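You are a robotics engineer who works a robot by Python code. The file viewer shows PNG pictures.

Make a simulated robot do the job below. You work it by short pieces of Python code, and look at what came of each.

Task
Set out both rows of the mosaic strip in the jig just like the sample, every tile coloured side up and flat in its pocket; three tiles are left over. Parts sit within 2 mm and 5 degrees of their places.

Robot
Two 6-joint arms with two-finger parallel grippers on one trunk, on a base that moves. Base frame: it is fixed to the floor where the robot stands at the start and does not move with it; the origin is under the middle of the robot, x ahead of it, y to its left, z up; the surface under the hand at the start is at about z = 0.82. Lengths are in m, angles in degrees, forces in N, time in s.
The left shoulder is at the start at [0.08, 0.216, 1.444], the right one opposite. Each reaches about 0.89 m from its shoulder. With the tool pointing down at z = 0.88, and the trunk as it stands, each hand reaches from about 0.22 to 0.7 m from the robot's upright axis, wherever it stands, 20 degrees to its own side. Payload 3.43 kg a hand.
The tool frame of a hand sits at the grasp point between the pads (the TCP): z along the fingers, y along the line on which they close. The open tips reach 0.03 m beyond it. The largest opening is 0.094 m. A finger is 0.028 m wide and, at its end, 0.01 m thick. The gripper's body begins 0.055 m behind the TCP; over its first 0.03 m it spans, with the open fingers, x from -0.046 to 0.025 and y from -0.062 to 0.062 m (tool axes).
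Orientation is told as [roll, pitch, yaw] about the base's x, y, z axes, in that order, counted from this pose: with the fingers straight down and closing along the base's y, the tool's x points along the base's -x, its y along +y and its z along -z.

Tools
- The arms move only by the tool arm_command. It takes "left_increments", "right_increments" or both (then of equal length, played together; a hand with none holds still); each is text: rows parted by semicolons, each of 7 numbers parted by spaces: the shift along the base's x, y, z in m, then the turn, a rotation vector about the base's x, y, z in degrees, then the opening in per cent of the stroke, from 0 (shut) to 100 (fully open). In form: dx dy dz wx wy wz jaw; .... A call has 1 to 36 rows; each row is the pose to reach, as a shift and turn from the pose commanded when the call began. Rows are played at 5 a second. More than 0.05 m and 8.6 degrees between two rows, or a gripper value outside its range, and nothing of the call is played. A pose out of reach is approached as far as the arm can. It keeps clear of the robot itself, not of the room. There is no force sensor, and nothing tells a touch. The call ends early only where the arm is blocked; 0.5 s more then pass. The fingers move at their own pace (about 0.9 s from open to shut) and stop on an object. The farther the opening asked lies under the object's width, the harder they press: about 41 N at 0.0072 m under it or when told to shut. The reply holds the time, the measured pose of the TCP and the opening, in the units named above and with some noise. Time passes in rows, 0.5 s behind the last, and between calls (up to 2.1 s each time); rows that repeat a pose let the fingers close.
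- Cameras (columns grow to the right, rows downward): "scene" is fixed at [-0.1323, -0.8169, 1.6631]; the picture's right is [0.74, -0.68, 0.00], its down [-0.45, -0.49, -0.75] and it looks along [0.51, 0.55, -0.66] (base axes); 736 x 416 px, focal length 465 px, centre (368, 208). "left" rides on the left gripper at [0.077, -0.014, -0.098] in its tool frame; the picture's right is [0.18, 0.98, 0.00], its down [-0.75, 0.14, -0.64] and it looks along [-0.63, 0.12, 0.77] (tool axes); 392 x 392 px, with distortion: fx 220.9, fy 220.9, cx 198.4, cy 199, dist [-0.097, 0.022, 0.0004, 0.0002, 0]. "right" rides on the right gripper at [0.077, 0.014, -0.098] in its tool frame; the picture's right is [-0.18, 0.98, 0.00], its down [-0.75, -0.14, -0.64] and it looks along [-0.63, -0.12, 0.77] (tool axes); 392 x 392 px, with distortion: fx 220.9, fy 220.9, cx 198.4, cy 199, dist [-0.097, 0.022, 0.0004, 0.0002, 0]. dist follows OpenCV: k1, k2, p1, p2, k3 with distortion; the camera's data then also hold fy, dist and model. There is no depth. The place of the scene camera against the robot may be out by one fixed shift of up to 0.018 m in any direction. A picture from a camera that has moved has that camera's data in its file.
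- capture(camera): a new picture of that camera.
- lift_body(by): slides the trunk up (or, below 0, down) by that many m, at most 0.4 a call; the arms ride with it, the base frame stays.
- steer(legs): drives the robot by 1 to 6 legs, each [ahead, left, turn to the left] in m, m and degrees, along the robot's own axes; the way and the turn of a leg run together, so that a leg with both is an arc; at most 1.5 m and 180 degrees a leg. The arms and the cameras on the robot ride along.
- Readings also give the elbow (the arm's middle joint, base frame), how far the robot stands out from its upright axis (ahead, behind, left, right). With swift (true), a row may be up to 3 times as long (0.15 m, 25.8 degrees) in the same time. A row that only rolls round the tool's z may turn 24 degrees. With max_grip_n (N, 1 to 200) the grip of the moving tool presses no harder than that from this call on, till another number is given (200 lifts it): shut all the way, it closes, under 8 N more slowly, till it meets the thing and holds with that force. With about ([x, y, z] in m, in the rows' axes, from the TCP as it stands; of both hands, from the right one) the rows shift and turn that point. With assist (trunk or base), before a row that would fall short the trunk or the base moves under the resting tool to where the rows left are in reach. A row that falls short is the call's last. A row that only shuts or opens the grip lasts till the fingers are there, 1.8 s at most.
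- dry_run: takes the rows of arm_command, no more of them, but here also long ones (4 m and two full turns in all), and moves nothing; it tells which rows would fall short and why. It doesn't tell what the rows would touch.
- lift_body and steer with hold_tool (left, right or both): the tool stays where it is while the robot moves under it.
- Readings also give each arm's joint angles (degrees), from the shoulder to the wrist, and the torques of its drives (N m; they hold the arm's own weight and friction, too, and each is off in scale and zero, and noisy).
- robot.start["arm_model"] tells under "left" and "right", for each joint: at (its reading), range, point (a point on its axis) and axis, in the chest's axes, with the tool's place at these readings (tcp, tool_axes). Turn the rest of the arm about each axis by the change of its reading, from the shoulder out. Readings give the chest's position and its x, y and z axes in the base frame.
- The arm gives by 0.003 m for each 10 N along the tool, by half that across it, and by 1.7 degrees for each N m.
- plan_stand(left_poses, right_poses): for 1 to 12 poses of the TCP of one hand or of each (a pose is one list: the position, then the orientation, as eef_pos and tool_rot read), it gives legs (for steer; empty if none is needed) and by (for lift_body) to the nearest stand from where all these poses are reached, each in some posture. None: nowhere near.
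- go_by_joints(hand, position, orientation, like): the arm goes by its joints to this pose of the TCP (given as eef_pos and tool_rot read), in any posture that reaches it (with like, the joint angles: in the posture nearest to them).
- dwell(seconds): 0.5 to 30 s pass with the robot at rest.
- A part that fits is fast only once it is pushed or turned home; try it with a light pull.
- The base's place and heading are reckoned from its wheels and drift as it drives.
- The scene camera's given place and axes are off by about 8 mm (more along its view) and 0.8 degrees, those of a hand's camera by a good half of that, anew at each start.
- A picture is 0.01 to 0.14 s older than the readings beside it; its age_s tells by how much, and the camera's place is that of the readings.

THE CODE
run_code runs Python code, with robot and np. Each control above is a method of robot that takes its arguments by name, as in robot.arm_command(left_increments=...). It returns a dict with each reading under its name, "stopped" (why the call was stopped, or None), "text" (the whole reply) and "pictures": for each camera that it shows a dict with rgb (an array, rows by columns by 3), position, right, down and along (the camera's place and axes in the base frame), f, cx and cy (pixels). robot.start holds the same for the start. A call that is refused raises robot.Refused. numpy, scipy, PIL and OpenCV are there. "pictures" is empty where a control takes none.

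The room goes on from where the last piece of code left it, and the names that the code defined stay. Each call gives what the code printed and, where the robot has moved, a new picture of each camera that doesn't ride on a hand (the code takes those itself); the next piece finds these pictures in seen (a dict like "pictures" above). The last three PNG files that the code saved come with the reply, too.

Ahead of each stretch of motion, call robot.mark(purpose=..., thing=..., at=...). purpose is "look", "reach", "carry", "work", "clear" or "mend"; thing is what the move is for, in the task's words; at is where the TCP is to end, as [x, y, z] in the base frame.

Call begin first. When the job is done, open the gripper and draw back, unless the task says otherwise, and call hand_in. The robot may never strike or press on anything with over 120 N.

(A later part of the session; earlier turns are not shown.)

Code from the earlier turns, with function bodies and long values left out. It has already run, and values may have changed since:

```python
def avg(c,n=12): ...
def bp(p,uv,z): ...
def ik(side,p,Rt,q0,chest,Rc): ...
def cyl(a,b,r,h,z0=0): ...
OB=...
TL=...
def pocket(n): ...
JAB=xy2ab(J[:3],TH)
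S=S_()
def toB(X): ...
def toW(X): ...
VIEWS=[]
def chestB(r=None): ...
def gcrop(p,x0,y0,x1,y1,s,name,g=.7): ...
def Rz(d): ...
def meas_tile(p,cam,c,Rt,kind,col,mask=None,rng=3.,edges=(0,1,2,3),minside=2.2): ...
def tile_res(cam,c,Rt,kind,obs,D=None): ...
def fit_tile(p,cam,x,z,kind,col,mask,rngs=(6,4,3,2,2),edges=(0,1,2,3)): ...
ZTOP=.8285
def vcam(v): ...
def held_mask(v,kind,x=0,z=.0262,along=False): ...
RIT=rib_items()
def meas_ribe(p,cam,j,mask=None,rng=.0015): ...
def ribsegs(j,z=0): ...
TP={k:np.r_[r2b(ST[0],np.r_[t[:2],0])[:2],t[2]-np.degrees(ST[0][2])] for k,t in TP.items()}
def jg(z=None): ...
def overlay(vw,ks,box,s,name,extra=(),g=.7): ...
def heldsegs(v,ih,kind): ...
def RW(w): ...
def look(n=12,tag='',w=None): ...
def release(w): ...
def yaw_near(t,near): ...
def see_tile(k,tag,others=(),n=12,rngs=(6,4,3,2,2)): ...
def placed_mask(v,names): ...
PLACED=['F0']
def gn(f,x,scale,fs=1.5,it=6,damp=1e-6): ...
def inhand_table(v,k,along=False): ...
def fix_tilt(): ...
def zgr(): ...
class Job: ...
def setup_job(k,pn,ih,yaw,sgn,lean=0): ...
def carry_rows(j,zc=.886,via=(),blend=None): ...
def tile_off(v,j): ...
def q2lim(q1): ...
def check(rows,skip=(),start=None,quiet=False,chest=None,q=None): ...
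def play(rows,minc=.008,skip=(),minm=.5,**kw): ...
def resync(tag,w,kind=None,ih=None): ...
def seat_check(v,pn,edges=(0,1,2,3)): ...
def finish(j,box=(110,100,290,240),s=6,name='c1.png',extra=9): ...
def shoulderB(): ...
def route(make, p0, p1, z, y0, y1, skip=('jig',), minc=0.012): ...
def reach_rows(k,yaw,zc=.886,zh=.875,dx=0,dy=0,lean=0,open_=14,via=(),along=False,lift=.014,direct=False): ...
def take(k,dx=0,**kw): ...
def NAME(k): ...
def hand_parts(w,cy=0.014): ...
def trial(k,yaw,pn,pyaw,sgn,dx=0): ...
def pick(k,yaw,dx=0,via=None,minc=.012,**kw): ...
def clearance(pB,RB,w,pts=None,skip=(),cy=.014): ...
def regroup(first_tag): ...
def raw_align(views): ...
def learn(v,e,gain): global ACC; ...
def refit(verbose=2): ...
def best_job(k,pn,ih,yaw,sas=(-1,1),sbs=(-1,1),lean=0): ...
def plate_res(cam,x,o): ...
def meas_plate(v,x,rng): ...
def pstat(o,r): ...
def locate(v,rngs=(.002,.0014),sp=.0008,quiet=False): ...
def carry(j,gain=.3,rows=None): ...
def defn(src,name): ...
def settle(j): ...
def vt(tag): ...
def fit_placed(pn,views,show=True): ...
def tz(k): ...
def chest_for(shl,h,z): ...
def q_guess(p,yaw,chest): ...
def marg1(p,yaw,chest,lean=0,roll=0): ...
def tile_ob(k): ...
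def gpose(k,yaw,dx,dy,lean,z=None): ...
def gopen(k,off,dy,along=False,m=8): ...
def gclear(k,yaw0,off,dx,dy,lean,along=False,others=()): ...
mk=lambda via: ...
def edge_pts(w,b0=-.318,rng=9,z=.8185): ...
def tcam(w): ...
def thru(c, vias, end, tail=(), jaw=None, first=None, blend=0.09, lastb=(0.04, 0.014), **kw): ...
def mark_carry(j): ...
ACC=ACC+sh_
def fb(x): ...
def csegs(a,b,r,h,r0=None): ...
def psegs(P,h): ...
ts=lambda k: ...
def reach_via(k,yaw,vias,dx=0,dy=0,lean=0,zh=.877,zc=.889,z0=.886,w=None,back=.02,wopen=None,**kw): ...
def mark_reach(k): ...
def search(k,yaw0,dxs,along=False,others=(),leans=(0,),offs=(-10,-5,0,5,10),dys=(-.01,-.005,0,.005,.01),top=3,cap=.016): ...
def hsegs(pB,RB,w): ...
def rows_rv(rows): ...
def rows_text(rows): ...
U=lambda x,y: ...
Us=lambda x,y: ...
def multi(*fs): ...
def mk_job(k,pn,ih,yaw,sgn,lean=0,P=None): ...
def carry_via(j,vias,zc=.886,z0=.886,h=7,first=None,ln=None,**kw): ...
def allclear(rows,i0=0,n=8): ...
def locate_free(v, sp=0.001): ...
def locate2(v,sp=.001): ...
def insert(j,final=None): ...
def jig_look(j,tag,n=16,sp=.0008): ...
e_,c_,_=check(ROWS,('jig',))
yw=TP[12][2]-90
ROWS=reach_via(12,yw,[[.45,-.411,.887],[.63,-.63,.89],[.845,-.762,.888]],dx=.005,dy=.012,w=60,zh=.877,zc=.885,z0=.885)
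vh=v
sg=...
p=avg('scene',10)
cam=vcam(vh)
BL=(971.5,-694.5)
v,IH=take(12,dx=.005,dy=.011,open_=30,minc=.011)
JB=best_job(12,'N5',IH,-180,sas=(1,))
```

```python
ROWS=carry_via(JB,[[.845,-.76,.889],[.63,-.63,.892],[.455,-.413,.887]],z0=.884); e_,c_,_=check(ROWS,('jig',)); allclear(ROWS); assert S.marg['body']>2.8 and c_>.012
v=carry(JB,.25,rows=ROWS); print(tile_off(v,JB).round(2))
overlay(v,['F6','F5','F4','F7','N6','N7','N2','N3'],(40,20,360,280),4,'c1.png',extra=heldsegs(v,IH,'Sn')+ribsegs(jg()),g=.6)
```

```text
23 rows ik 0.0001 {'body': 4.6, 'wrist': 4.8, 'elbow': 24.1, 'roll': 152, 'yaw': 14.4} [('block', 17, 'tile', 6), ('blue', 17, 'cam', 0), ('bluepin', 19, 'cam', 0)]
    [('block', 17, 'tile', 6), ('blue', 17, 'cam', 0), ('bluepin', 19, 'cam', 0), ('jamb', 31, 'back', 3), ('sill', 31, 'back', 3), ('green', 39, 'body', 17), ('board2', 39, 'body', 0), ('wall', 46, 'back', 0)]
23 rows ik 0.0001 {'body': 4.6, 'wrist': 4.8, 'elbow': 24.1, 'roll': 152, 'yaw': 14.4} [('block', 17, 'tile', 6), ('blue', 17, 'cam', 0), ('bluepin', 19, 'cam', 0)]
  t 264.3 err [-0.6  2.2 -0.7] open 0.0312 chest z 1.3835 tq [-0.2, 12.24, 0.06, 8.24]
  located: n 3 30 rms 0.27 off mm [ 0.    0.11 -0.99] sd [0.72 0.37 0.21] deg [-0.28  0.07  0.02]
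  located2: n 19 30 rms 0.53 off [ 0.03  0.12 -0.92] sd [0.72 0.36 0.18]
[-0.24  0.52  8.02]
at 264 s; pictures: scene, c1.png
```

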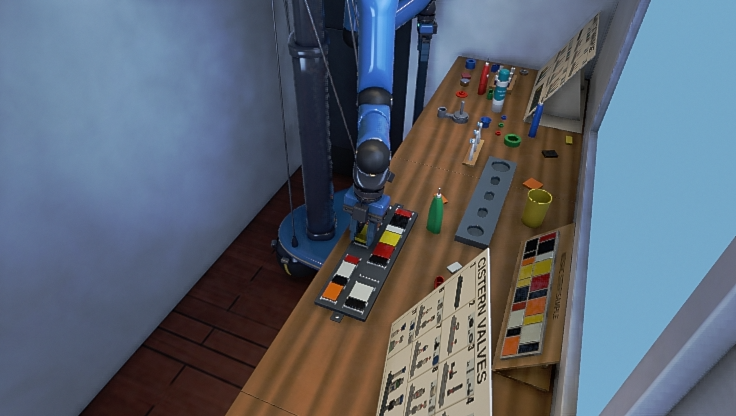

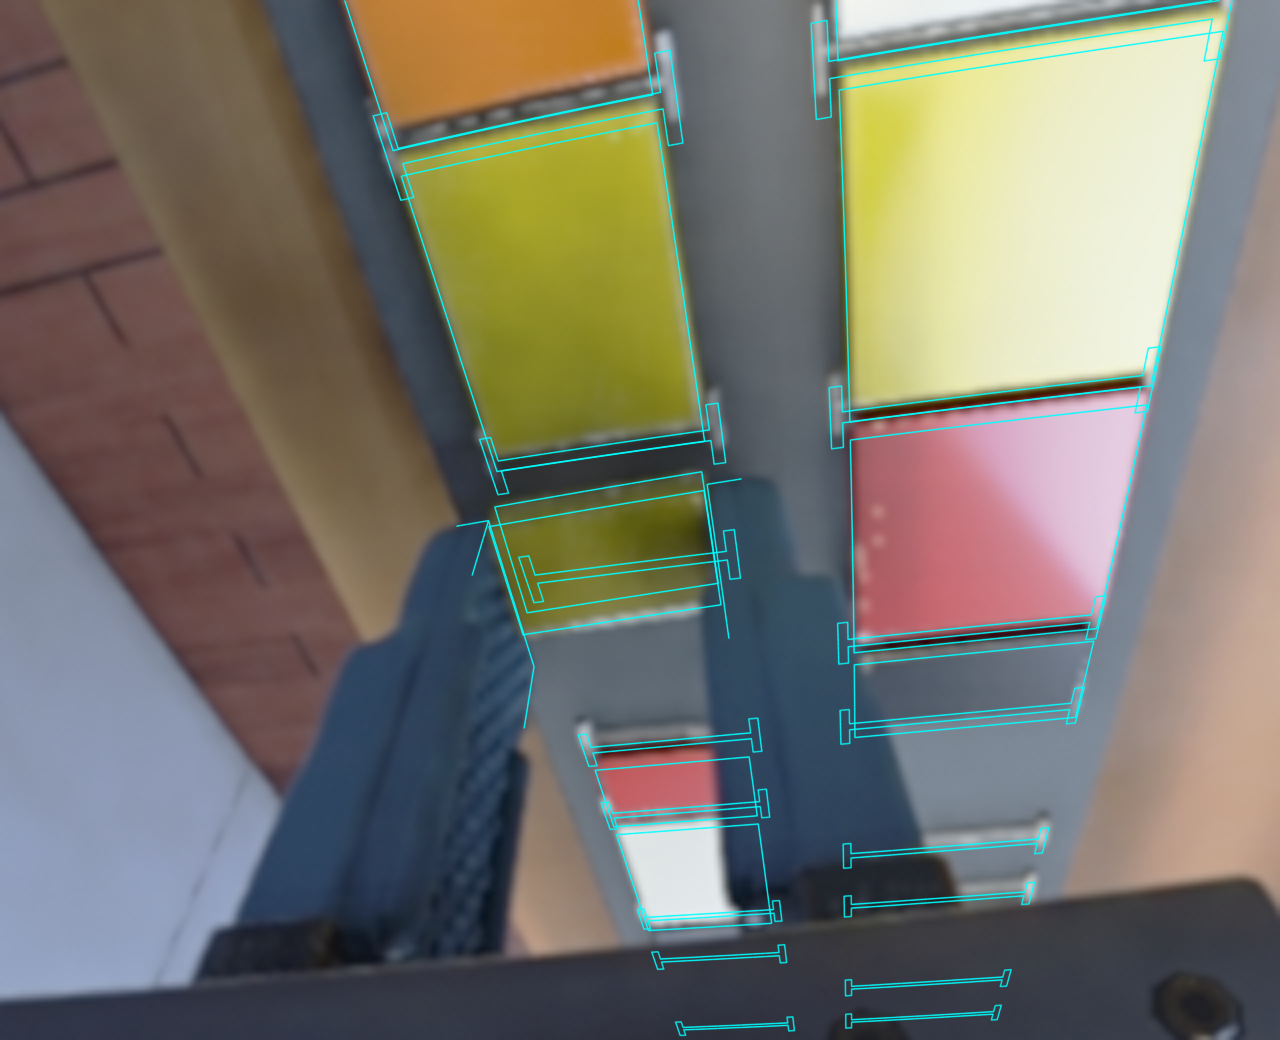

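```python
GOOD=[w for w in VIEWS[25:-1] if 'ribe' in w and len(w['ribe'])>=14 and 'd' in w and (RIT[w['ribe'][:,0].astype(int),0]==0).sum()>=4]
def vi(w): return [i for i,u in enumerate(VIEWS) if u is w][0]
def fix_placed(pn):
    col,kind=TL[pn][:2]; i0=vi(vt('rel'+pn)); ws=[w for w in GOOD if vi(w)>=i0]; x=np.r_[JAB+pocket(pn),90.]; x0=x.copy(); z=tz(pn); O=[]
    for rg in(2.5,2):
        O=[]
        for w in ws:
            c=vcam(w); rel=np.r_[x[:2],z]-c['position']
            if rel@c['along']<.7*np.linalg.norm(rel) or np.linalg.norm(rel[:2])>.9*-rel[2]: continue
            o=meas_tile(w,c,np.r_[x[:2],z],Rz(x[2]),kind,col,w['mask'],rg); o=o[o[:,1]==0]
            if len(o): O.append((c,o))
        if not O: return
        x,r,sd=gn(lambda y:np.concatenate([tile_res(c,np.r_[y[:2],z],Rz(y[2]),kind,o)/.6 for c,o in O]+[(y-x0)/[.001,.001,1.5]]),x,[1e-3,1e-3,1],1.5)
    TP[pn]=x; print(pn,col,((x-x0)*[1e3,1e3,1]).round(2),len(O),'rms %.2f'%(.6*np.sqrt(np.mean(r**2))),end=' | ')
for pn in PLACED:
    if TL[pn][0]!='black': fix_placed(pn)
def locate3(v,sp=.0012,R=.003):
    ks=[pn for pn in PLACED if TL[pn][0]!='black']; best=None; d0=v['d'].copy()
    for da in np.arange(-R,R+1e-6,.001):
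        v['d']=d0+np.r_[S.BM@[da,0,0],0,0,0]; cam=vcam(v); sc=0
        for k in ks:
            rel=np.r_[TP[k][:2],tz(k)]-cam['position']
            if rel@cam['along']<.7*np.linalg.norm(rel) or np.linalg.norm(rel[:2])>-rel[2]: continue
            o=meas_tile(v,cam,np.r_[TP[k][:2],tz(k)],Rz(TP[k][2]),TL[k][1],TL[k][0],v['mask'],1.6,(0,2)); o=o[o[:,1]==0]
            if len(o): sc+=np.exp(-tile_res(cam,np.r_[TP[k][:2],tz(k)],Rz(TP[k][2]),TL[k][1],o)**2).sum()
        if best is None or sc>best[0]: best=(sc,v['d'].copy(),da)
    v['d']=best[1]; cam=vcam(v); v['tiles']={}
    for k in ks:
        rel=np.r_[TP[k][:2],tz(k)]-cam['position']
        if rel@cam['along']>=.7*np.linalg.norm(rel) and np.linalg.norm(rel[:2])<=-rel[2]: v['tiles'][k]=np.zeros((0,7))
    e,ey=locate(v,(.0016,.0014),sp=sp); print('   coarse',round(best[2]*1e3),round(best[0]),{k:len(o) for k,o in v['tiles'].items()}); return e
def remeasure(v,tiles=None,rng=.0015):
    cam=vcam(v)
    for k in list(v['tiles']) if tiles is None else tiles:
        o=meas_tile(v,cam,np.r_[TP[k][:2],tz(k)],Rz(TP[k][2]),TL[k][1],TL[k][0],v['mask'],2); v['tiles'][k]=o[o[:,1]==0] if isinstance(k,str) else o
    v['ribe']=meas_ribe(v,cam,jg(),v.get('rmask',v['mask']),rng)
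print(); e=locate3(v,.0015); print(tile_off(v,JB).round(2))
overlay(v,['F6','F5','F4','F7','N6','N7','N2','N3'],(100,20,360,250),5,'c1.png',extra=heldsegs(v,IH,'Sn')+ribsegs(jg()),g=.6)
```

```text
N2 white [ 0.18 -0.3   0.18] 13 rms 0.51 | N7 orange [-0.01 -0.27  0.17] 8 rms 0.42 | N6 yellow [ 0.51 -0.19  0.06] 7 rms 0.21 | F1 white [ 0.19 -0.09  0.21] 8 rms 0.26 | N3 red [ 0.41 -0.26  0.05] 9 rms 0.56 | N0 orange [0.01 0.69 0.23] 1 rms 0.32 | F7 white [-0.31  0.05 -0.01] 5 rms 0.44 | F6 yellow [-0.1  -0.36 -0.42] 2 rms 0.31 | 
  located: n 5 31 rms 0.44 off mm [-2.02  0.17 -0.84] sd [0.11 0.12 0.17] deg [-0.34  0.1  -0.04]
   coarse -2 44 {'N7': 24, 'N6': 36, 'F6': 36, 'F5': 26}
[-2.3   0.57  7.87]
at 264 s; pictures: c1.png
```

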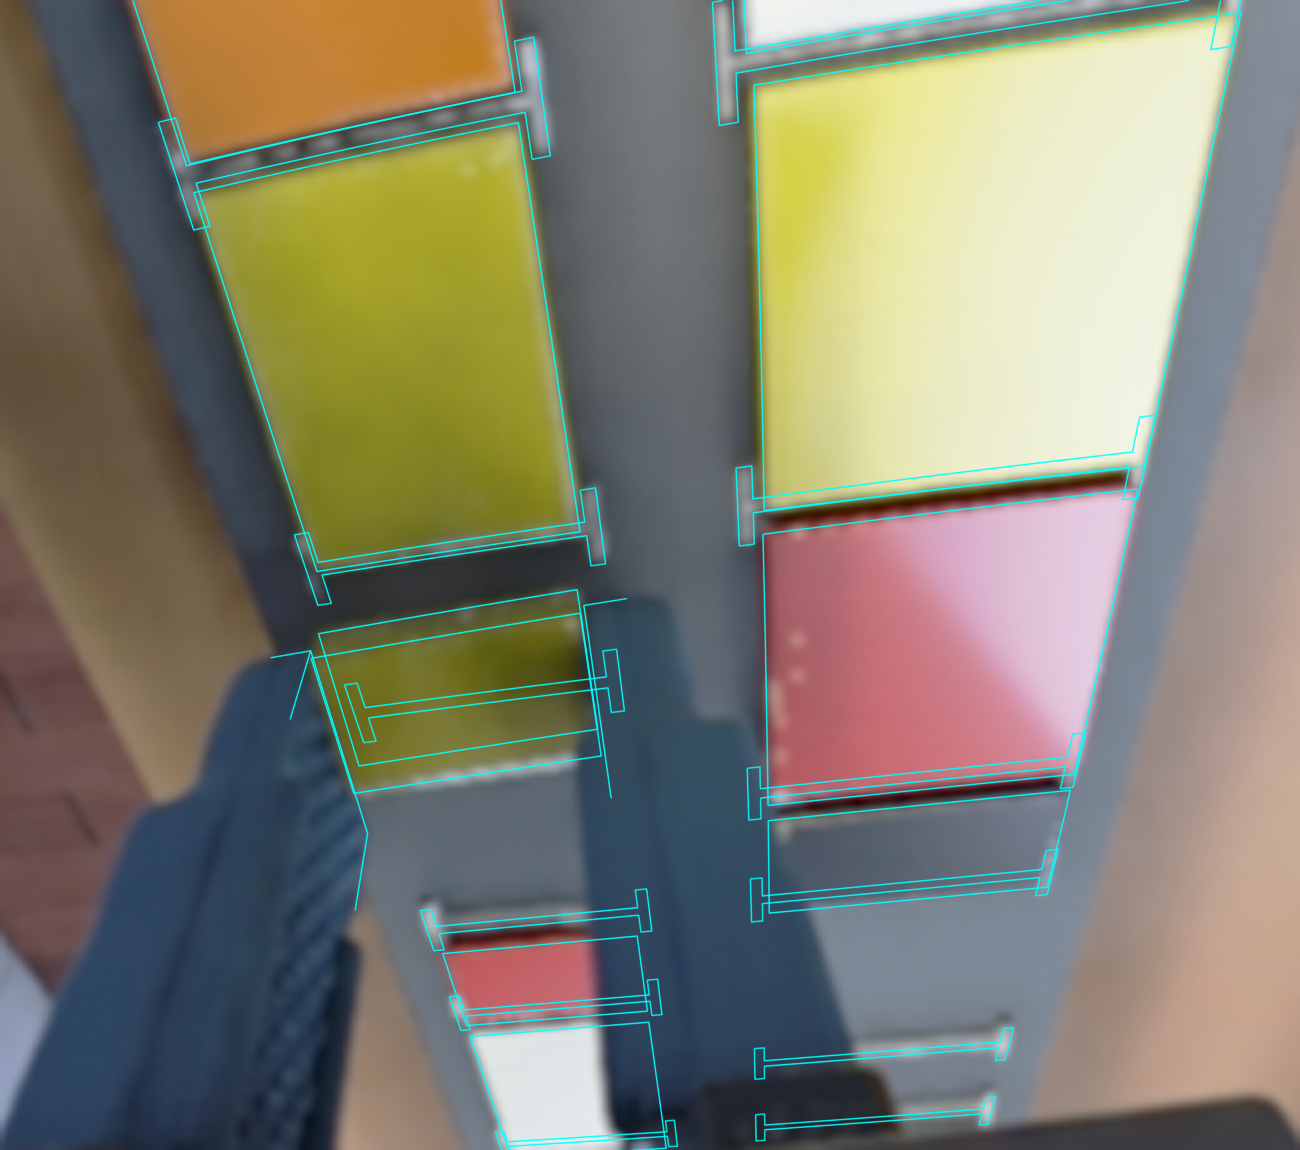

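```python
def jig_look(j,tag,n=16,sp=.0008):
    v=look(n,tag); held_mask(v,j.kind,j.ih[0][0],j.ih[0][2],getattr(j,'along',False)); placed_mask(v,PLACED); locate(v,sp=sp,quiet=True); e=locate3(v,np.array(sp)*1.5)
    return v,e
JB.corr=np.array([.0008,0,.0001])
play([JB.pose(-1,-4.5,1),JB.pose(-1,-2.5,1)],skip=('jig',),minc=.005)
v,e2=jig_look(JB,'lowN5'); print(tile_off(v,JB).round(2))
```

```text
2 rows ik 0.0000 {'body': 23.0, 'wrist': 14.4, 'elbow': 81.8, 'roll': 152, 'yaw': 14.5} [('green', 95, 'cam', 1), ('greenpin', 106, 'cam', 1)]
  t 265.2 err [1.1 0.3 1.1] open 0.0312 chest z 1.3835 tq [-0.32, 13.16, 0.14, 7.99]
  located: n 2 28 rms 0.43 off mm [-0.47 -0.46 -0.14] sd [0.1  0.11 0.16] deg [-0.34  0.08  0.02]
   coarse -1 29 {'N7': 26, 'N6': 27, 'F6': 36, 'F5': 24}
[ 0.05 -0.08  4.4 ]
at 265 s; pictures: scene
```

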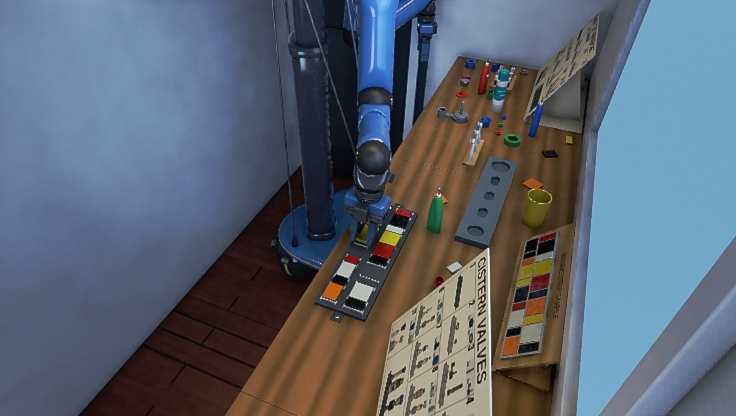

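```python
JB.corr=np.array([.0005,.0001,0])
def finish(j,box=(110,100,290,240),s=6,name='c1.png',extra=9):
    robot.mark(purpose='clear',thing='%s tile in its pocket'%TL[j.k][0],at=list(toW(S.cmd[:3])))
    release(S.held+extra); TL[j.pn]=TL[j.k]; TP[j.pn]=np.r_[JAB+pocket(j.pn),90]
    v=look(16,'rel'+j.pn); placed_mask(v,PLACED+[j.pn]); locate(v,sp=[.0012,.0012,.002],quiet=True); locate3(v,[.0015,.0015,.002]); PLACED.append(j.pn); seat_check(v,j.pn)
    overlay(v,[j.pn],box,s,name,g=.55); return v
v=settle(JB)
v=finish(JB,(110,70,300,250),6,extra=8)
yw=TP[14][2]-90; search(14,yw,(-.004,0,.004),top=2)
for vs in([[.455,-.413,.887],[.63,-.63,.89]],[[.455,-.413,.887]]):
    ROWS=reach_via(14,yw,vs,zh=.875,zc=.886,z0=.885); check(ROWS,('jig',)); allclear(ROWS)
```

```text
8 rows ik 0.0001 {'body': 22.8, 'wrist': 12.7, 'elbow': 76.9, 'roll': 151, 'yaw': 11.6} [('green', 93, 'cam', 3), ('greenpin', 104, 'cam', 3)]
  t 266.9 err [0.6 0.6 1.8] open 0.0312 chest z 1.3835 tq [-0.12, 12.03, 0.4, 7.67]
  located: n 3 31 rms 0.38 off mm [-0.48 -0.38  1.47] sd [0.09 0.11 0.15] deg [-0.01  0.06 -0.44]
   coarse -1 27 {'N7': 29, 'N6': 27, 'F6': 36, 'F5': 24}
  tile rel pocket (a,b, underside vs rib top) mm [-0.01 -0.32 -2.18] aimed depth 3.6
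  release t 267.4 None 0.0395
  located: n 5 34 rms 0.42 off mm [-0.52 -0.43  1.07] sd [0.09 0.1  0.16] deg [ 0.02  0.09 -0.42]
   coarse -1 32 {'N7': 29, 'N6': 36, 'F6': 36, 'F5': 22}
  seat: edge residual px (model outside +) {'-a': (0.07, 9), '-b': (-0.8, 7), '+a': (-0.45, 9)}
  T14 yaw0 -63 off 0 dx 0 dy 0 lean 0 [('jamb', 'back', 30), ('sill', 'back', 30), ('jamb', 'body', 35)]
  T14 yaw0 -63 off 0 dx -4 dy 0 lean 0 [('jamb', 'back', 33), ('sill', 'back', 33), ('jamb', 'body', 38)]
21 rows ik 0.0001 {'body': 4.7, 'wrist': 5.0, 'elbow': 45.7, 'roll': 153, 'yaw': 11.6} [('block', 19, 'finger', 16), ('sill', 30, 'back', 20), ('jamb', 30, 'back', 20)]
    [('block', 19, 'finger', 16), ('sill', 30, 'back', 20), ('jamb', 30, 'back', 20), ('green', 38, 'back', 6), ('greenpin', 50, 'back', 6), ('wall', 51, 'back', 20), ('blue', 56, 'body', 20), ('ring', 59, 'finger', 18)]
21 rows ik 0.0001 {'body': 2.5, 'wrist': 5.3, 'elbow': 45.7, 'roll': 153, 'yaw': 11.6} [('block', 18, 'finger', 16), ('sill', 30, 'back', 20), ('jamb', 30, 'back', 20)]
    [('block', 18, 'finger', 16), ('sill', 30, 'back', 20), ('jamb', 30, 'back', 20), ('rack', 30, 'finger', 12), ('heads', 40, 'finger', 12), ('green', 42, 'body', 5), ('ring', 49, 'finger', 17), ('wall', 51, 'back', 20)]
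at 267 s; pictures: scene, c1.png
```

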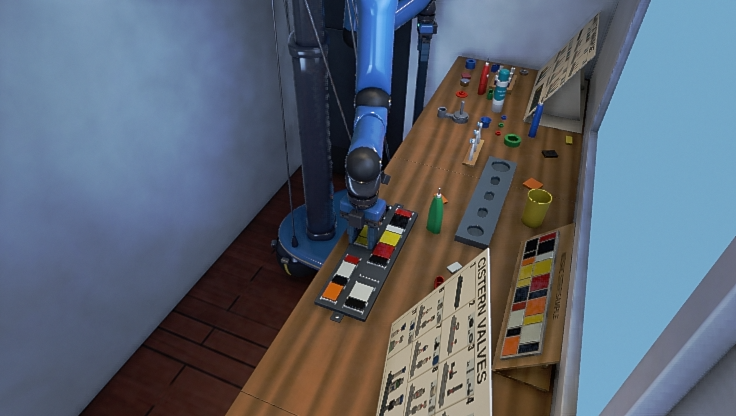

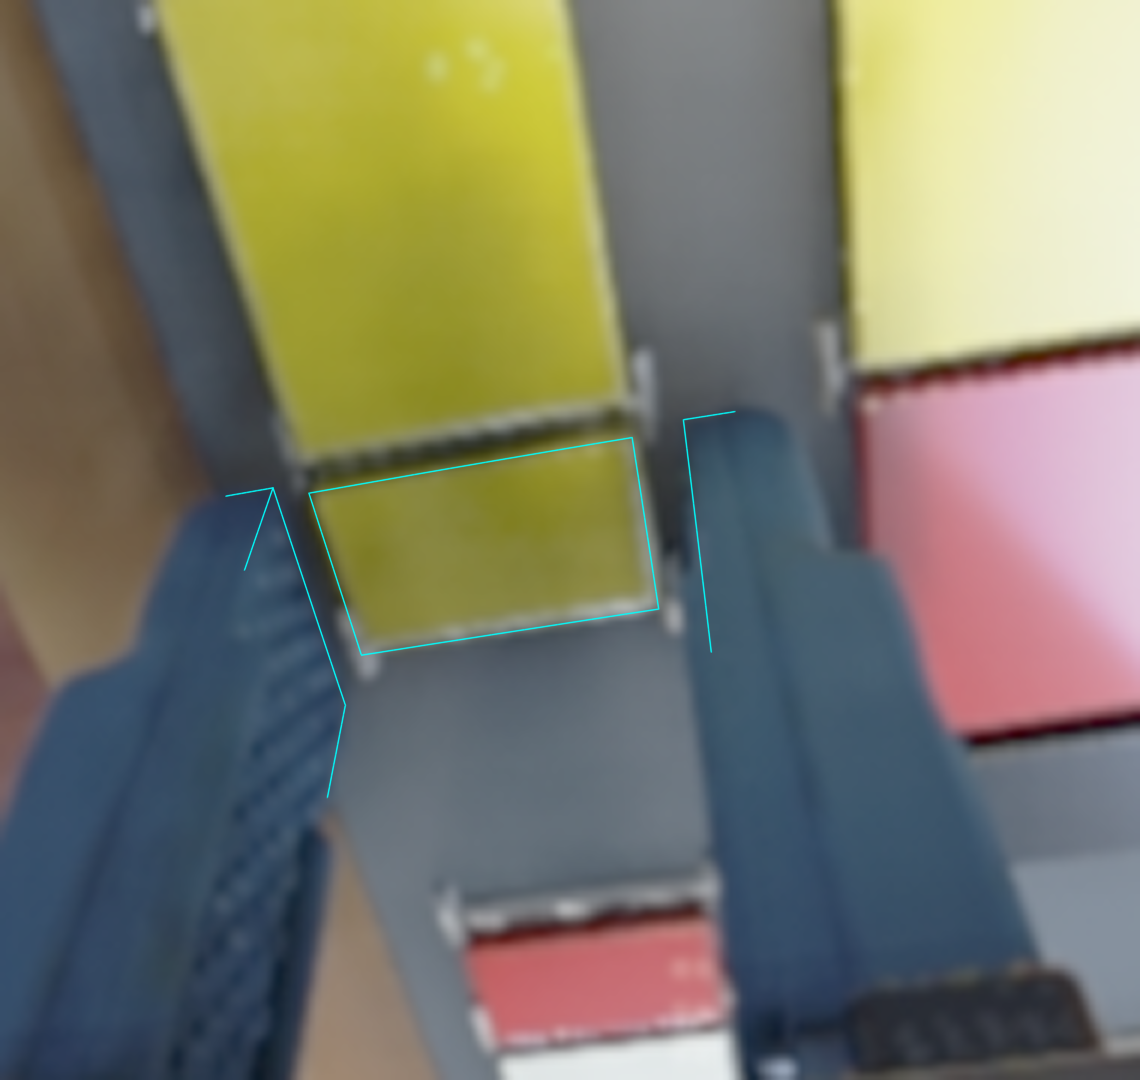

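```python
sh_=np.array([-.0005,-.0002,.0002]); S.cmd[:3]+=sh_; ACC=ACC+sh_; GOOD+=[vt('hoverN5'),vt('lowN5'),vt('inN5'),vt('relN5')]
for pn in('F5','F6','N5'): fix_placed(pn)
print()
ROWS=reach_via(14,yw,[[.455,-.413,.887],[.62,-.61,.89]],zh=.875,zc=.886,z0=.885)
mark_reach(14); play(ROWS,skip=('jig',),minc=.014)
v=see_tile(14,'hover14',n=12); vh=v
overlay(v,[14,13],(0,0,392,290),3,'c1.png')
```

```text
F5 red [ 0.2  -0.16  0.11] 4 rms 0.33 | F6 yellow [-0.15 -0.31 -0.07] 6 rms 0.29 | N5 yellow [ 0.2  -0.52  0.  ] 1 rms 0.25 | 
21 rows ik 0.0001 {'body': 4.6, 'wrist': 4.9, 'elbow': 45.7, 'roll': 153, 'yaw': 11.6} [('block', 19, 'finger', 16), ('sill', 30, 'back', 20), ('jamb', 30, 'back', 20)]
  t 272.1 err [2.9 0.7 1.2] open 0.0432 chest z 1.3835 tq [0.14, 19.3, 0.29, 7.56]
  tile 14 ('black', 'Bn') moved mm [0.3 1.2] deg -0.3 n 25 rms 0.68
at 272 s; pictures: scene, c1.png
```

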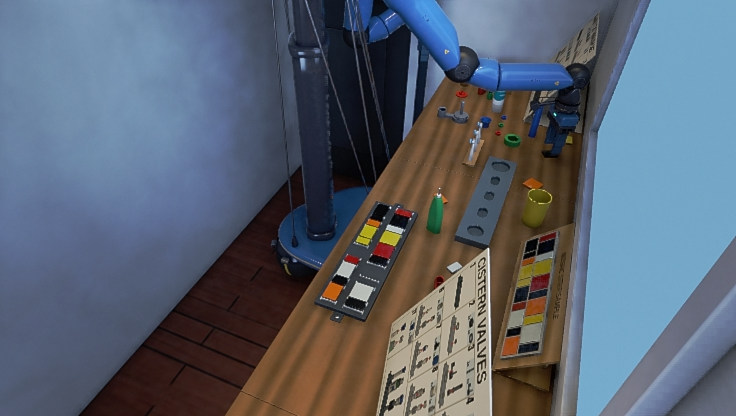

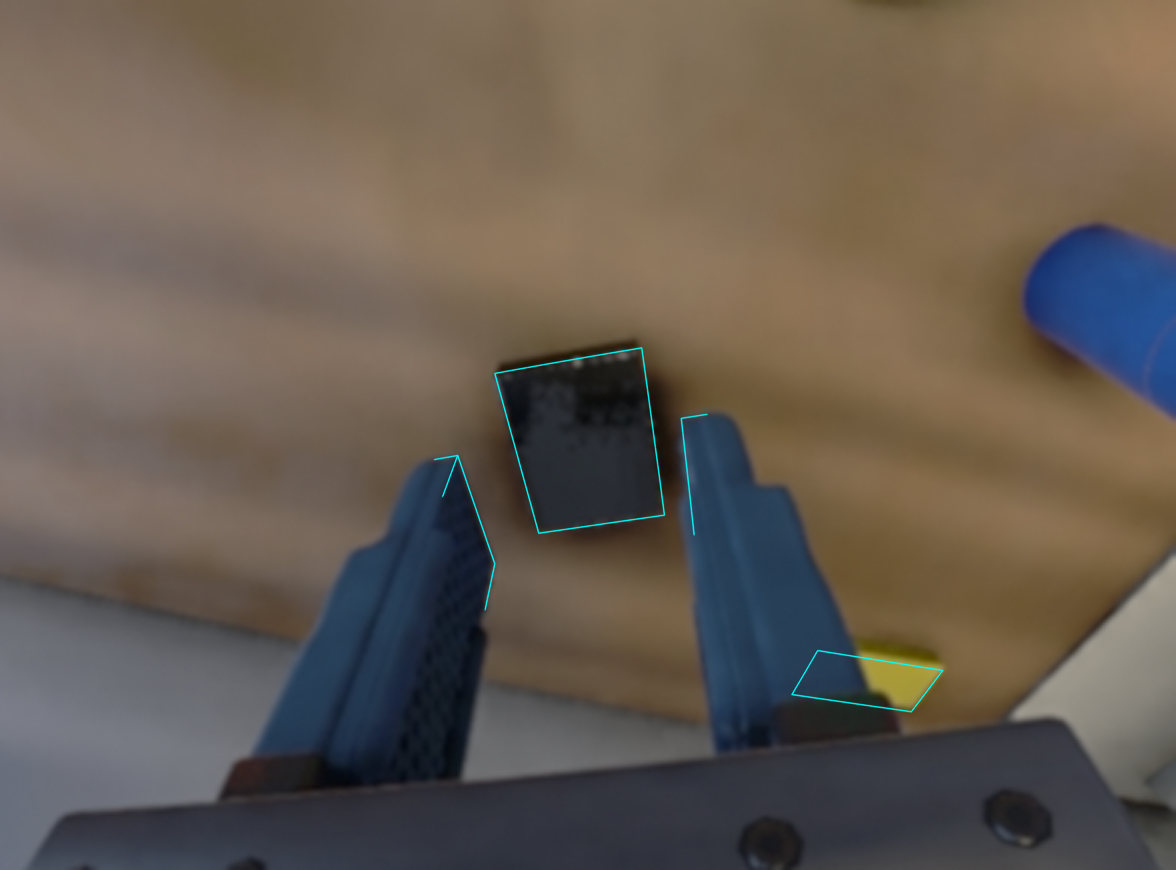

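```python
TP[14][2]=27.1
try: v,IH=take(14)
except AssertionError as ex:
    print('check',ex); v=VIEWS[-1]; IH=inhand_table(v,14)
overlay(v,[],(100,70,300,260),5,'c1.png',extra=heldsegs(v,IH,'Bn'),g=.55)
JB=best_job(14,'N4',IH,0)
ROWS=carry_via(JB,[[.62,-.61,.892],[.452,-.413,.887]],z0=.889); check(ROWS,('jig',)); allclear(ROWS)
```

```text
3 rows ik 0.0001 {'body': 74.5, 'wrist': 23.5, 'elbow': 41.1, 'roll': 164, 'yaw': 102.1} [('jamb', 30, 'back', 0), ('sill', 30, 'back', 0)]
  t 273.0 err [3.4 1.4 0.8] open 0.0432 chest z 1.3835 tq [0.0, 19.46, -0.06, 8.15]
  grip t 274.4 stop None open 0.0311 err [3.6 1.  1.2]
  in hand [-1.14  0.   27.  ] (-0.31, 16, 0.63, [0.27, 0.81])
  corner (1, -1) 10
22 rows ik 0.0000 {'body': 4.8, 'wrist': 4.7, 'elbow': 42.3, 'roll': 11, 'yaw': 12.5} [('block', 17, 'tile', 4), ('green', 31, 'body', 14), ('jamb', 31, 'back', 0)]
    [('block', 17, 'tile', 4), ('green', 31, 'body', 14), ('jamb', 31, 'back', 0), ('sill', 31, 'back', 0), ('greenpin', 43, 'body', 14), ('wall', 52, 'back', 0), ('blue', 54, 'body', 0), ('ring', 62, 'finger', 2)]
at 274 s; pictures: scene, c1.png
```

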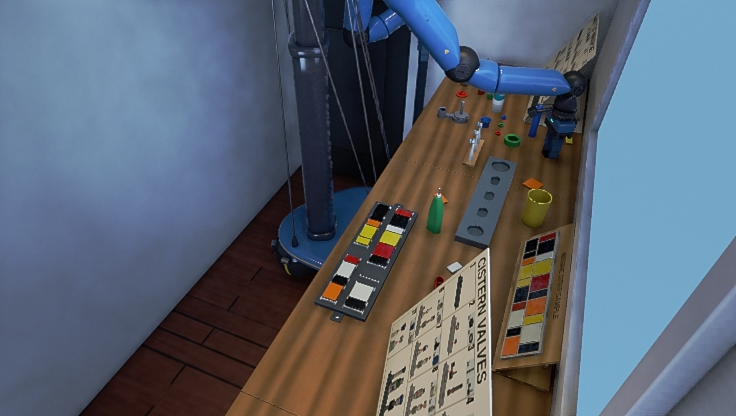

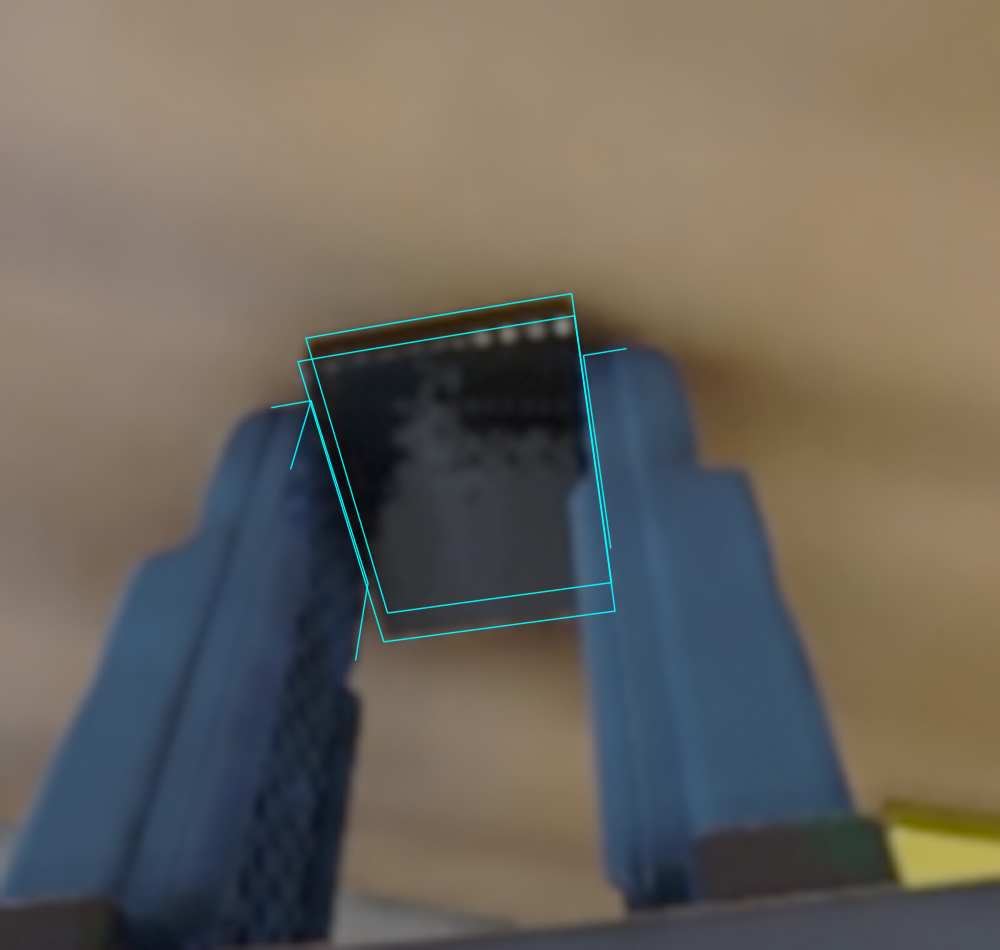

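```python
IH=(IH[0]+[-.0003,0,.0003],)+tuple(IH[1:])
JB=mk_job(14,'N4',IH,0,(1,-1))
ROWS=carry_via(JB,[[.62,-.61,.892],[.452,-.413,.887]],z0=.889)
v=carry(JB,.25,rows=ROWS); print(tile_off(v,JB).round(2))
overlay(v,['F6','F5','F4','N5','N6','N2','N3'],(20,20,340,280),4,'c1.png',extra=heldsegs(v,IH,'Bn')+ribsegs(jg()),g=.6)
```

```text
22 rows ik 0.0000 {'body': 4.8, 'wrist': 4.7, 'elbow': 42.3, 'roll': 11, 'yaw': 12.5} [('block', 17, 'tile', 4), ('green', 31, 'body', 14), ('jamb', 31, 'back', 0)]
  t 279.2 err [1.2 0.8 1.8] open 0.0311 chest z 1.3835 tq [0.02, 14.72, -0.04, 7.92]
  located: n 17 26 rms 0.54 off mm [0.71 0.01 1.15] sd [0.13 0.12 0.22] deg [ 0.08 -0.29 -0.38]
   coarse 0 22 {'N2': 26, 'N3': 31, 'F5': 8, 'N5': 14}
[ 0.21  0.58 10.13]
at 279 s; pictures: scene, c1.png
```

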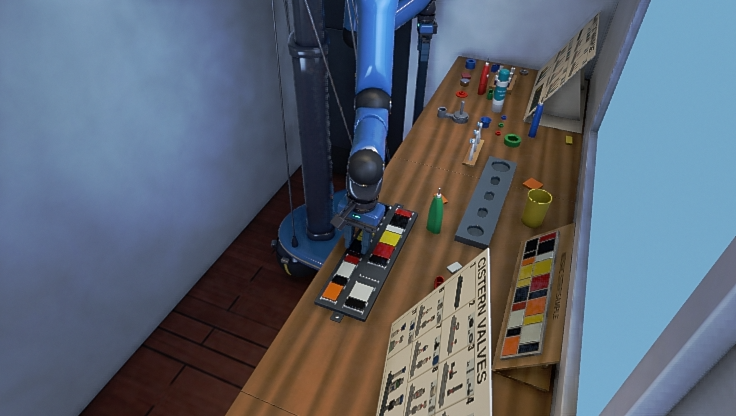

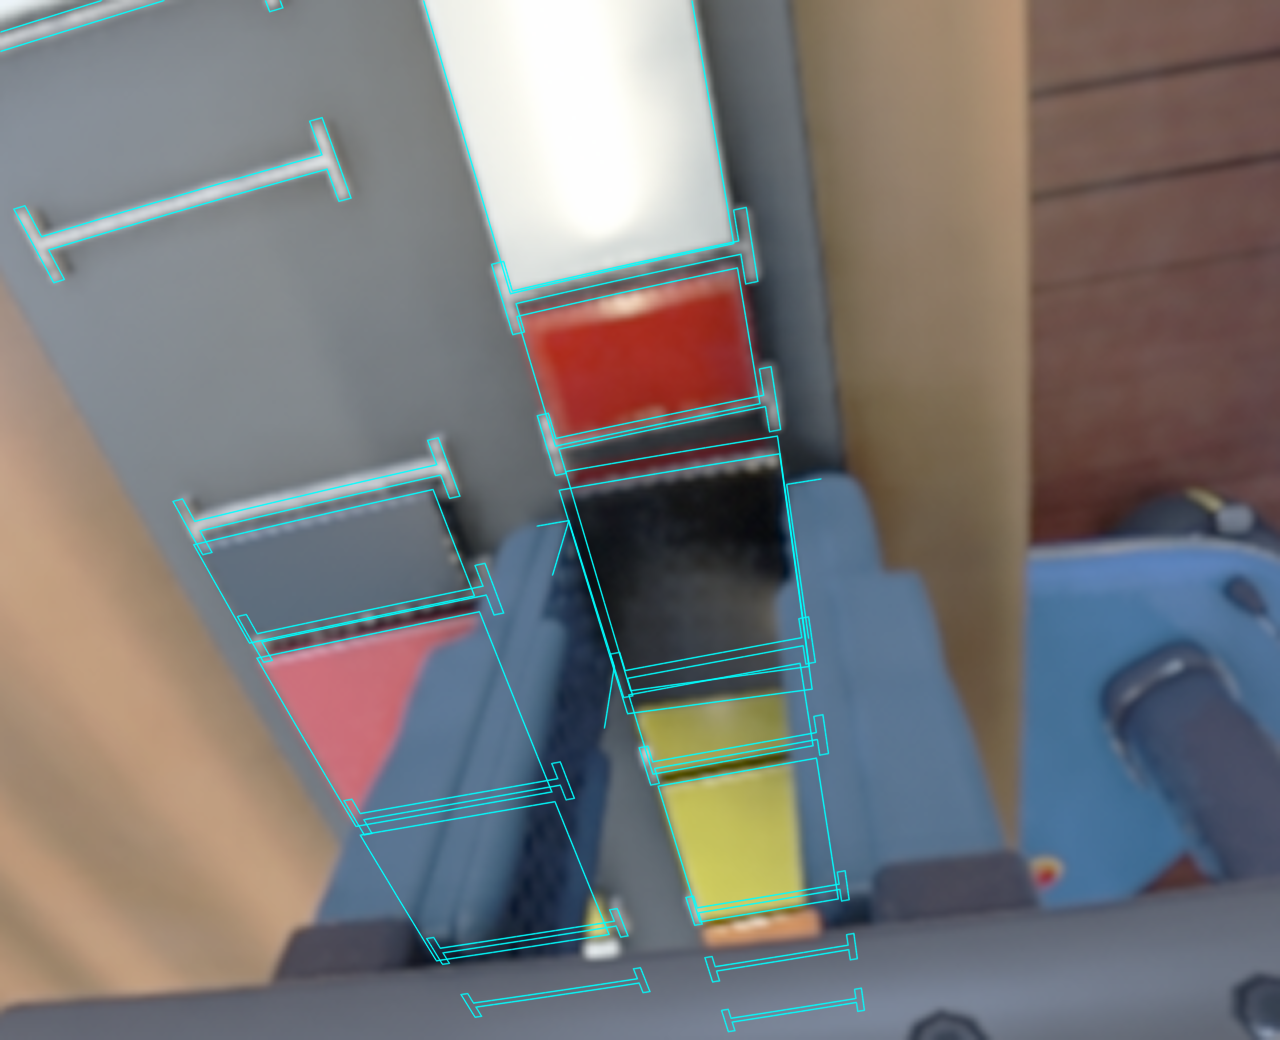

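```python
v=settle(JB)
v=finish(JB,(100,60,290,250),6,extra=8)
yw=TP[13][2]-90
for lns in((0,),(5,8,10)):
    search(13,yw,(-.004,-.007,-.010),leans=lns,offs=(-10,-5,0,5,10),dys=(-.016,-.008,0,.008,.016,.022),top=4)
sh=shoulderB(); ch,Rc=chestB()
for ln in(0,5,8,10):
  for dy in(0,.016):
    pg=gpose(13,yw,-.007,dy,ln); print(ln,dy,[(dz,round(marg1(pg,yw,(ch+[0,0,dz],Rc),ln)[2]) if marg1(pg,yw,(ch+[0,0,dz],Rc),ln)[1]<.001 else None) for dz in(0,-.02,-.04,-.06,-.08,-.1,-.12)])
```

```text
9 rows ik 0.0001 {'body': 29.5, 'wrist': 14.1, 'elbow': 69.9, 'roll': 10, 'yaw': 10.4} [('board1', 139, 'wrist', 8), ('block', 139, 'body', 4), ('green', 141, 'body', 4)]
  t 281.2 err [2.2 1.8 2.3] open 0.0311 chest z 1.3836 tq [-0.14, 15.6, 0.98, 6.93]
  located: n 15 22 rms 0.48 off mm [0.28 0.48 1.73] sd [0.12 0.1  0.21] deg [ 0.14 -0.15 -0.28]
   coarse 0 20 {'N2': 26, 'N3': 25, 'N5': 17}
  tile rel pocket (a,b, underside vs rib top) mm [ 0.24  0.54 -2.39] aimed depth 3.9
  release t 282.0 None 0.039
  located: n 15 21 rms 0.46 off mm [0.08 0.52 1.42] sd [0.11 0.09 0.19] deg [ 0.14 -0.16 -0.33]
   coarse 0 37 {'N2': 25, 'N3': 36, 'N5': 34}
  seat: edge residual px (model outside +) {'-b': (1.1, 1)}
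  T13 yaw0 -85 off 0 dx -4 dy 0 lean 0 [('wall', 'back', 8), ('blue', 'cam', 9), ('bluepin', 'cam', 11)]
  T13 yaw0 -85 off -5 dx -4 dy 8 lean 0 [('blue', 'cam', 9), ('wall', 'back', 10), ('bluepin', 'cam', 11)]
  T13 yaw0 -85 off 0 dx -4 dy 8 lean 0 [('wall', 'back', 7), ('blue', 'cam', 9), ('bluepin', 'cam', 11)]
  T13 yaw0 -85 off -10 dx -4 dy 8 lean 0 [('wall', 'back', 9), ('blue', 'cam', 9), ('bluepin', 'cam', 12)]
  T13 yaw0 -85 off 10 dx -4 dy 22 lean 5 [('blue', 'cam', 6), ('wall', 'back', 8), ('bluepin', 'cam', 13)]
  T13 yaw0 -85 off -5 dx -4 dy -8 lean 5 [('blue', 'cam', 3), ('board2', 'finger', 4), ('board2', 'body', 7)]
  T13 yaw0 -85 off 10 dx -7 dy 22 lean 5 [('blue', 'cam', 6), ('wall', 'back', 11), ('bluepin', 'cam', 13)]
  T13 yaw0 -85 off 10 dx -10 dy 22 lean 5 [('blue', 'cam', 6), ('bluepin', 'cam', 13), ('wall', 'back', 14)]
0 0 [(0, None), (-0.02, None), (-0.04, None), (-0.06, None), (-0.08, 14), (-0.1, 22), (-0.12, 22)]
0 0.016 [(0, None), (-0.02, None), (-0.04, None), (-0.06, 11), (-0.08, 20), (-0.1, 24), (-0.12, 20)]
5 0 [(0, None), (-0.02, None), (-0.04, 16), (-0.06, 24), (-0.08, 29), (-0.1, 25), (-0.12, 22)]
5 0.016 [(0, None), (-0.02, 11), (-0.04, 22), (-0.06, 28), (-0.08, 28), (-0.1, 24), (-0.12, 20)]
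8 0 [(0, None), (-0.02, 17), (-0.04, 25), (-0.06, 31), (-0.08, 29), (-0.1, 26), (-0.12, 22)]
8 0.016 [(0, 11), (-0.02, 22), (-0.04, 29), (-0.06, 32), (-0.08, 28), (-0.1, 24), (-0.12, 21)]
10 0 [(0, 12), (-0.02, 23), (-0.04, 30), (-0.06, 33), (-0.08, 30), (-0.1, 26), (-0.12, 23)]
10 0.016 [(0, 19), (-0.02, 27), (-0.04, 33), (-0.06, 32), (-0.08, 28), (-0.1, 25), (-0.12, 22)]
at 282 s; pictures: scene, c1.png
```

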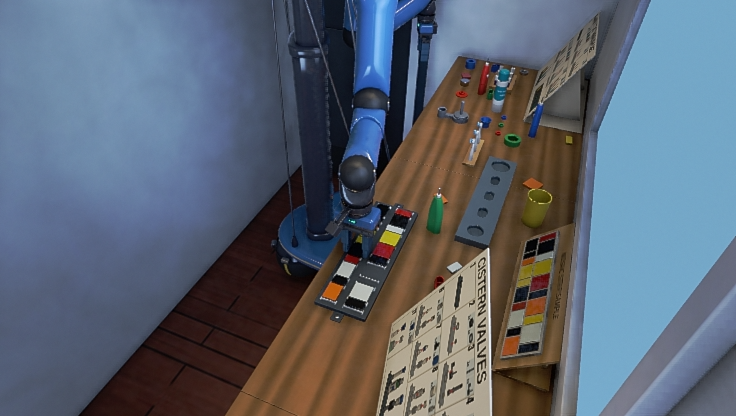

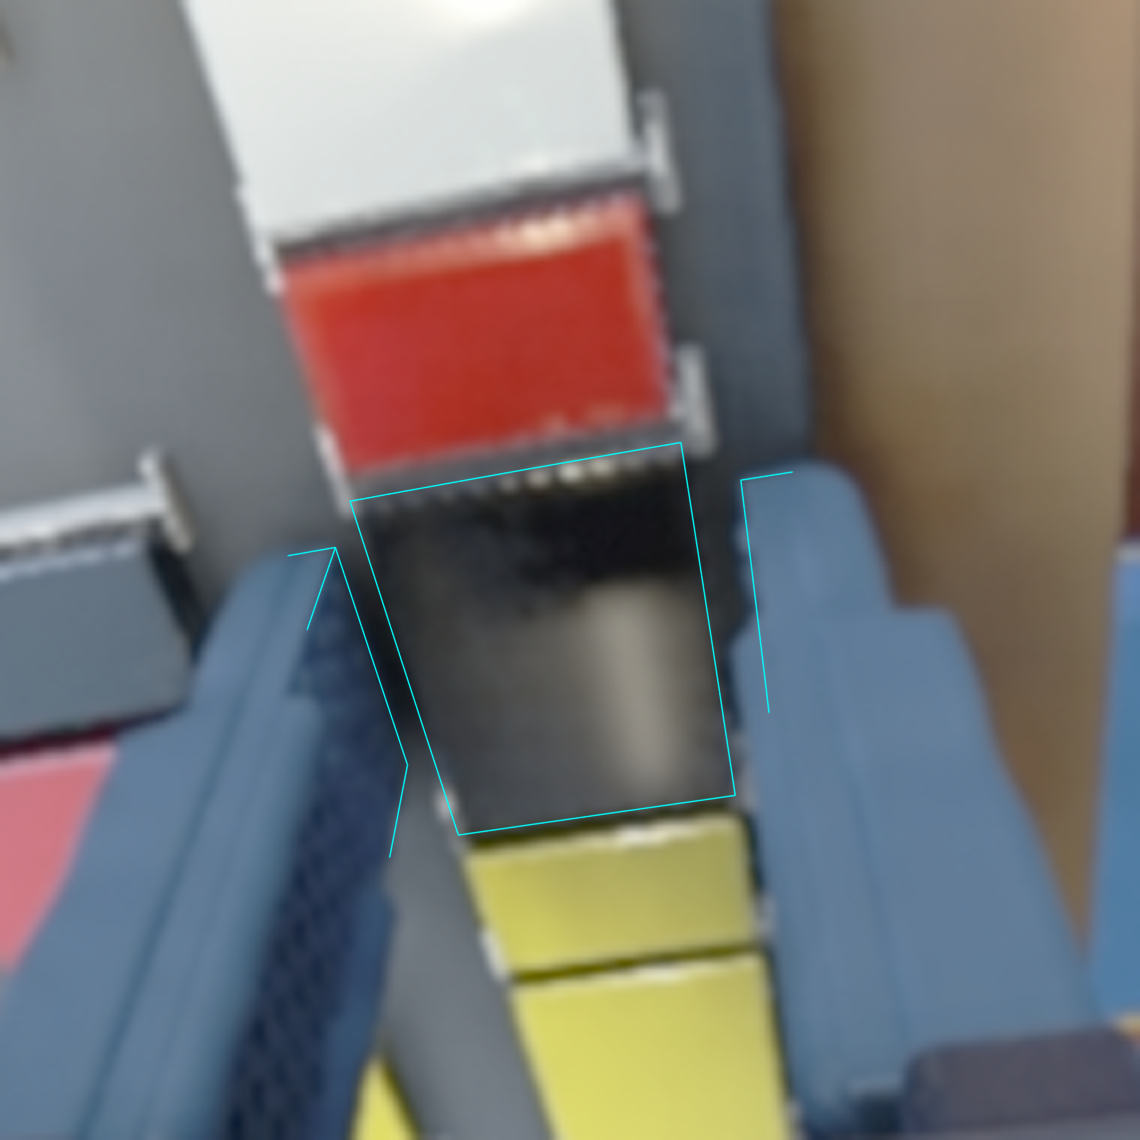

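```python
OB['board2_old']=OB['board2']; b2=OB.pop('board2_old'); OB['board2']=lambda P:b2(P+[.003,0,0])
yw=TP[13][2]-90; DX,DY=-.005,.007
print([(n,k,round(d*1e3)) for d,n,k in gclear(13,yw,0,DX,DY,0)[:6]])
for vs in([[.452,-.413,.887],[.62,-.61,.893],[.78,-.71,.925]],[[.452,-.413,.887],[.62,-.61,.893],[.80,-.715,.93],[.90,-.765,.965]]):
    ROWS=reach_via(13,yw,vs,dx=DX,dy=DY,w=64,zh=.976,zc=.977,z0=.885); check(ROWS,('jig',)); allclear(ROWS)
ch,Rc=chestB(); top=ROWS[-1]
for dz in(0,-.03,-.06,-.1):
    p_=top[:3]+[0,0,dz]; q,e_,pts=ik('right',p_,RW(top),q_guess(p_,yw,(ch,Rc)),ch+[0,0,dz],Rc); print(dz,q.round(),[(n,k,round(d*1e3)) for d,n,k in clearance(p_,RW(top),.064,pts)[:5]])
print('left',toB(S.r['left_eef_pos']),toB(S.r['left_elbow']))
```

```text
[('blue', 'cam', 8), ('wall', 'back', 9), ('bluepin', 'cam', 10), ('wall', 'wrist', 15), ('board2', 'finger', 18), ('board2', 'body', 18)]
24 rows ik 0.0000 {'body': 4.7, 'wrist': 4.3, 'elbow': 28.1, 'roll': 10, 'yaw': 10.4} [('wall', 7, 'fore', 23), ('board2', 18, 'finger', 23), ('block', 22, 'finger', 9)]
    [('wall', 7, 'fore', 23), ('board2', 18, 'finger', 23), ('block', 22, 'finger', 9), ('jamb', 23, 'fore', 20), ('green', 32, 'body', 7), ('sill', 33, 'finger', 21), ('greenpin', 45, 'body', 7), ('blue', 50, 'finger', 20)]
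24 rows ik 0.0000 {'body': 4.7, 'wrist': 4.1, 'elbow': 28.1, 'roll': 10, 'yaw': 10.4} [('wall', 7, 'fore', 23), ('board2', 18, 'finger', 23), ('block', 22, 'finger', 9)]
    [('wall', 7, 'fore', 23), ('board2', 18, 'finger', 23), ('block', 22, 'finger', 9), ('jamb', 27, 'fore', 20), ('green', 32, 'body', 7), ('sill', 34, 'finger', 21), ('greenpin', 45, 'body', 7), ('blue', 47, 'finger', 20)]
0 [ -2.  53.   0.  40.  -0. -94.  21.] [('wall', 'fore', 7), ('wall', 'back', 9), ('wall', 'wrist', 15), ('board2', 'finger', 18), ('board2', 'body', 18)]
-0.03 [ -2.  53.   0.  40.  -0. -94.  21.] [('wall', 'fore', 7), ('wall', 'back', 9), ('wall', 'wrist', 15), ('board2', 'finger', 18), ('board2', 'body', 18)]
-0.06 [ -2.  53.   0.  40.  -0. -94.  21.] [('wall', 'fore', 7), ('wall', 'back', 9), ('wall', 'wrist', 15), ('board2', 'finger', 18), ('board2', 'body', 18)]
-0.1 [ -2.  53.   0.  40.  -0. -94.  21.] [('wall', 'fore', 7), ('wall', 'back', 9), ('bluepin', 'cam', 11), ('wall', 'wrist', 15), ('board2', 'finger', 18)]
left [ 1.28429 -0.2089   0.9124 ] [ 1.03685 -0.02749  1.0238 ]
at 282 s; pictures: none, as the robot has not moved
```

```python
ROWS=reach_via(13,yw,[[.452,-.413,.887],[.62,-.61,.893],[.79,-.712,.927]],dx=-.007,dy=DY,w=64,zh=.976,zc=.977,z0=.885,acc=.009)
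mark_reach(13); play(ROWS,skip=('jig',),minc=.008)
v=see_tile(13,'top13',n=20,rngs=(4,3,2,2)); vh=v
sg=csegs(*np.array(BL)/1e3,.0026,.14)+csegs(*np.array(BL)/1e3,.01,.113)+[np.array([[1.041,b_,.8196] for b_ in np.arange(-.853,-.66,.02)]),np.array([[a_,-.853,.8196] for a_ in np.arange(.80,1.05,.02)])]
overlay(v,[13],(0,0,392,290),3,'c1.png',extra=sg)
p=avg('scene',12); gcrop(p,500,0,660,170,6,'c2.png',.8)
```

```text
25 rows ik 0.0001 {'body': 4.9, 'wrist': 4.2, 'elbow': 29.4, 'roll': 10, 'yaw': 10.4} [('wall', 9, 'fore', 24), ('board2', 18, 'finger', 24), ('block', 22, 'finger', 10)]
  t 287.4 err [ 2.1  2.6 -0.5] open 0.0643 chest z 1.3829 tq [0.48, 23.65, 0.51, 7.58]
  tile 13 ('yellow', 'Sf') moved mm [ 0.  -0.6] deg 0.1 n 36 rms 0.16
at 287 s; pictures: scene, c1.png, c2.png
```

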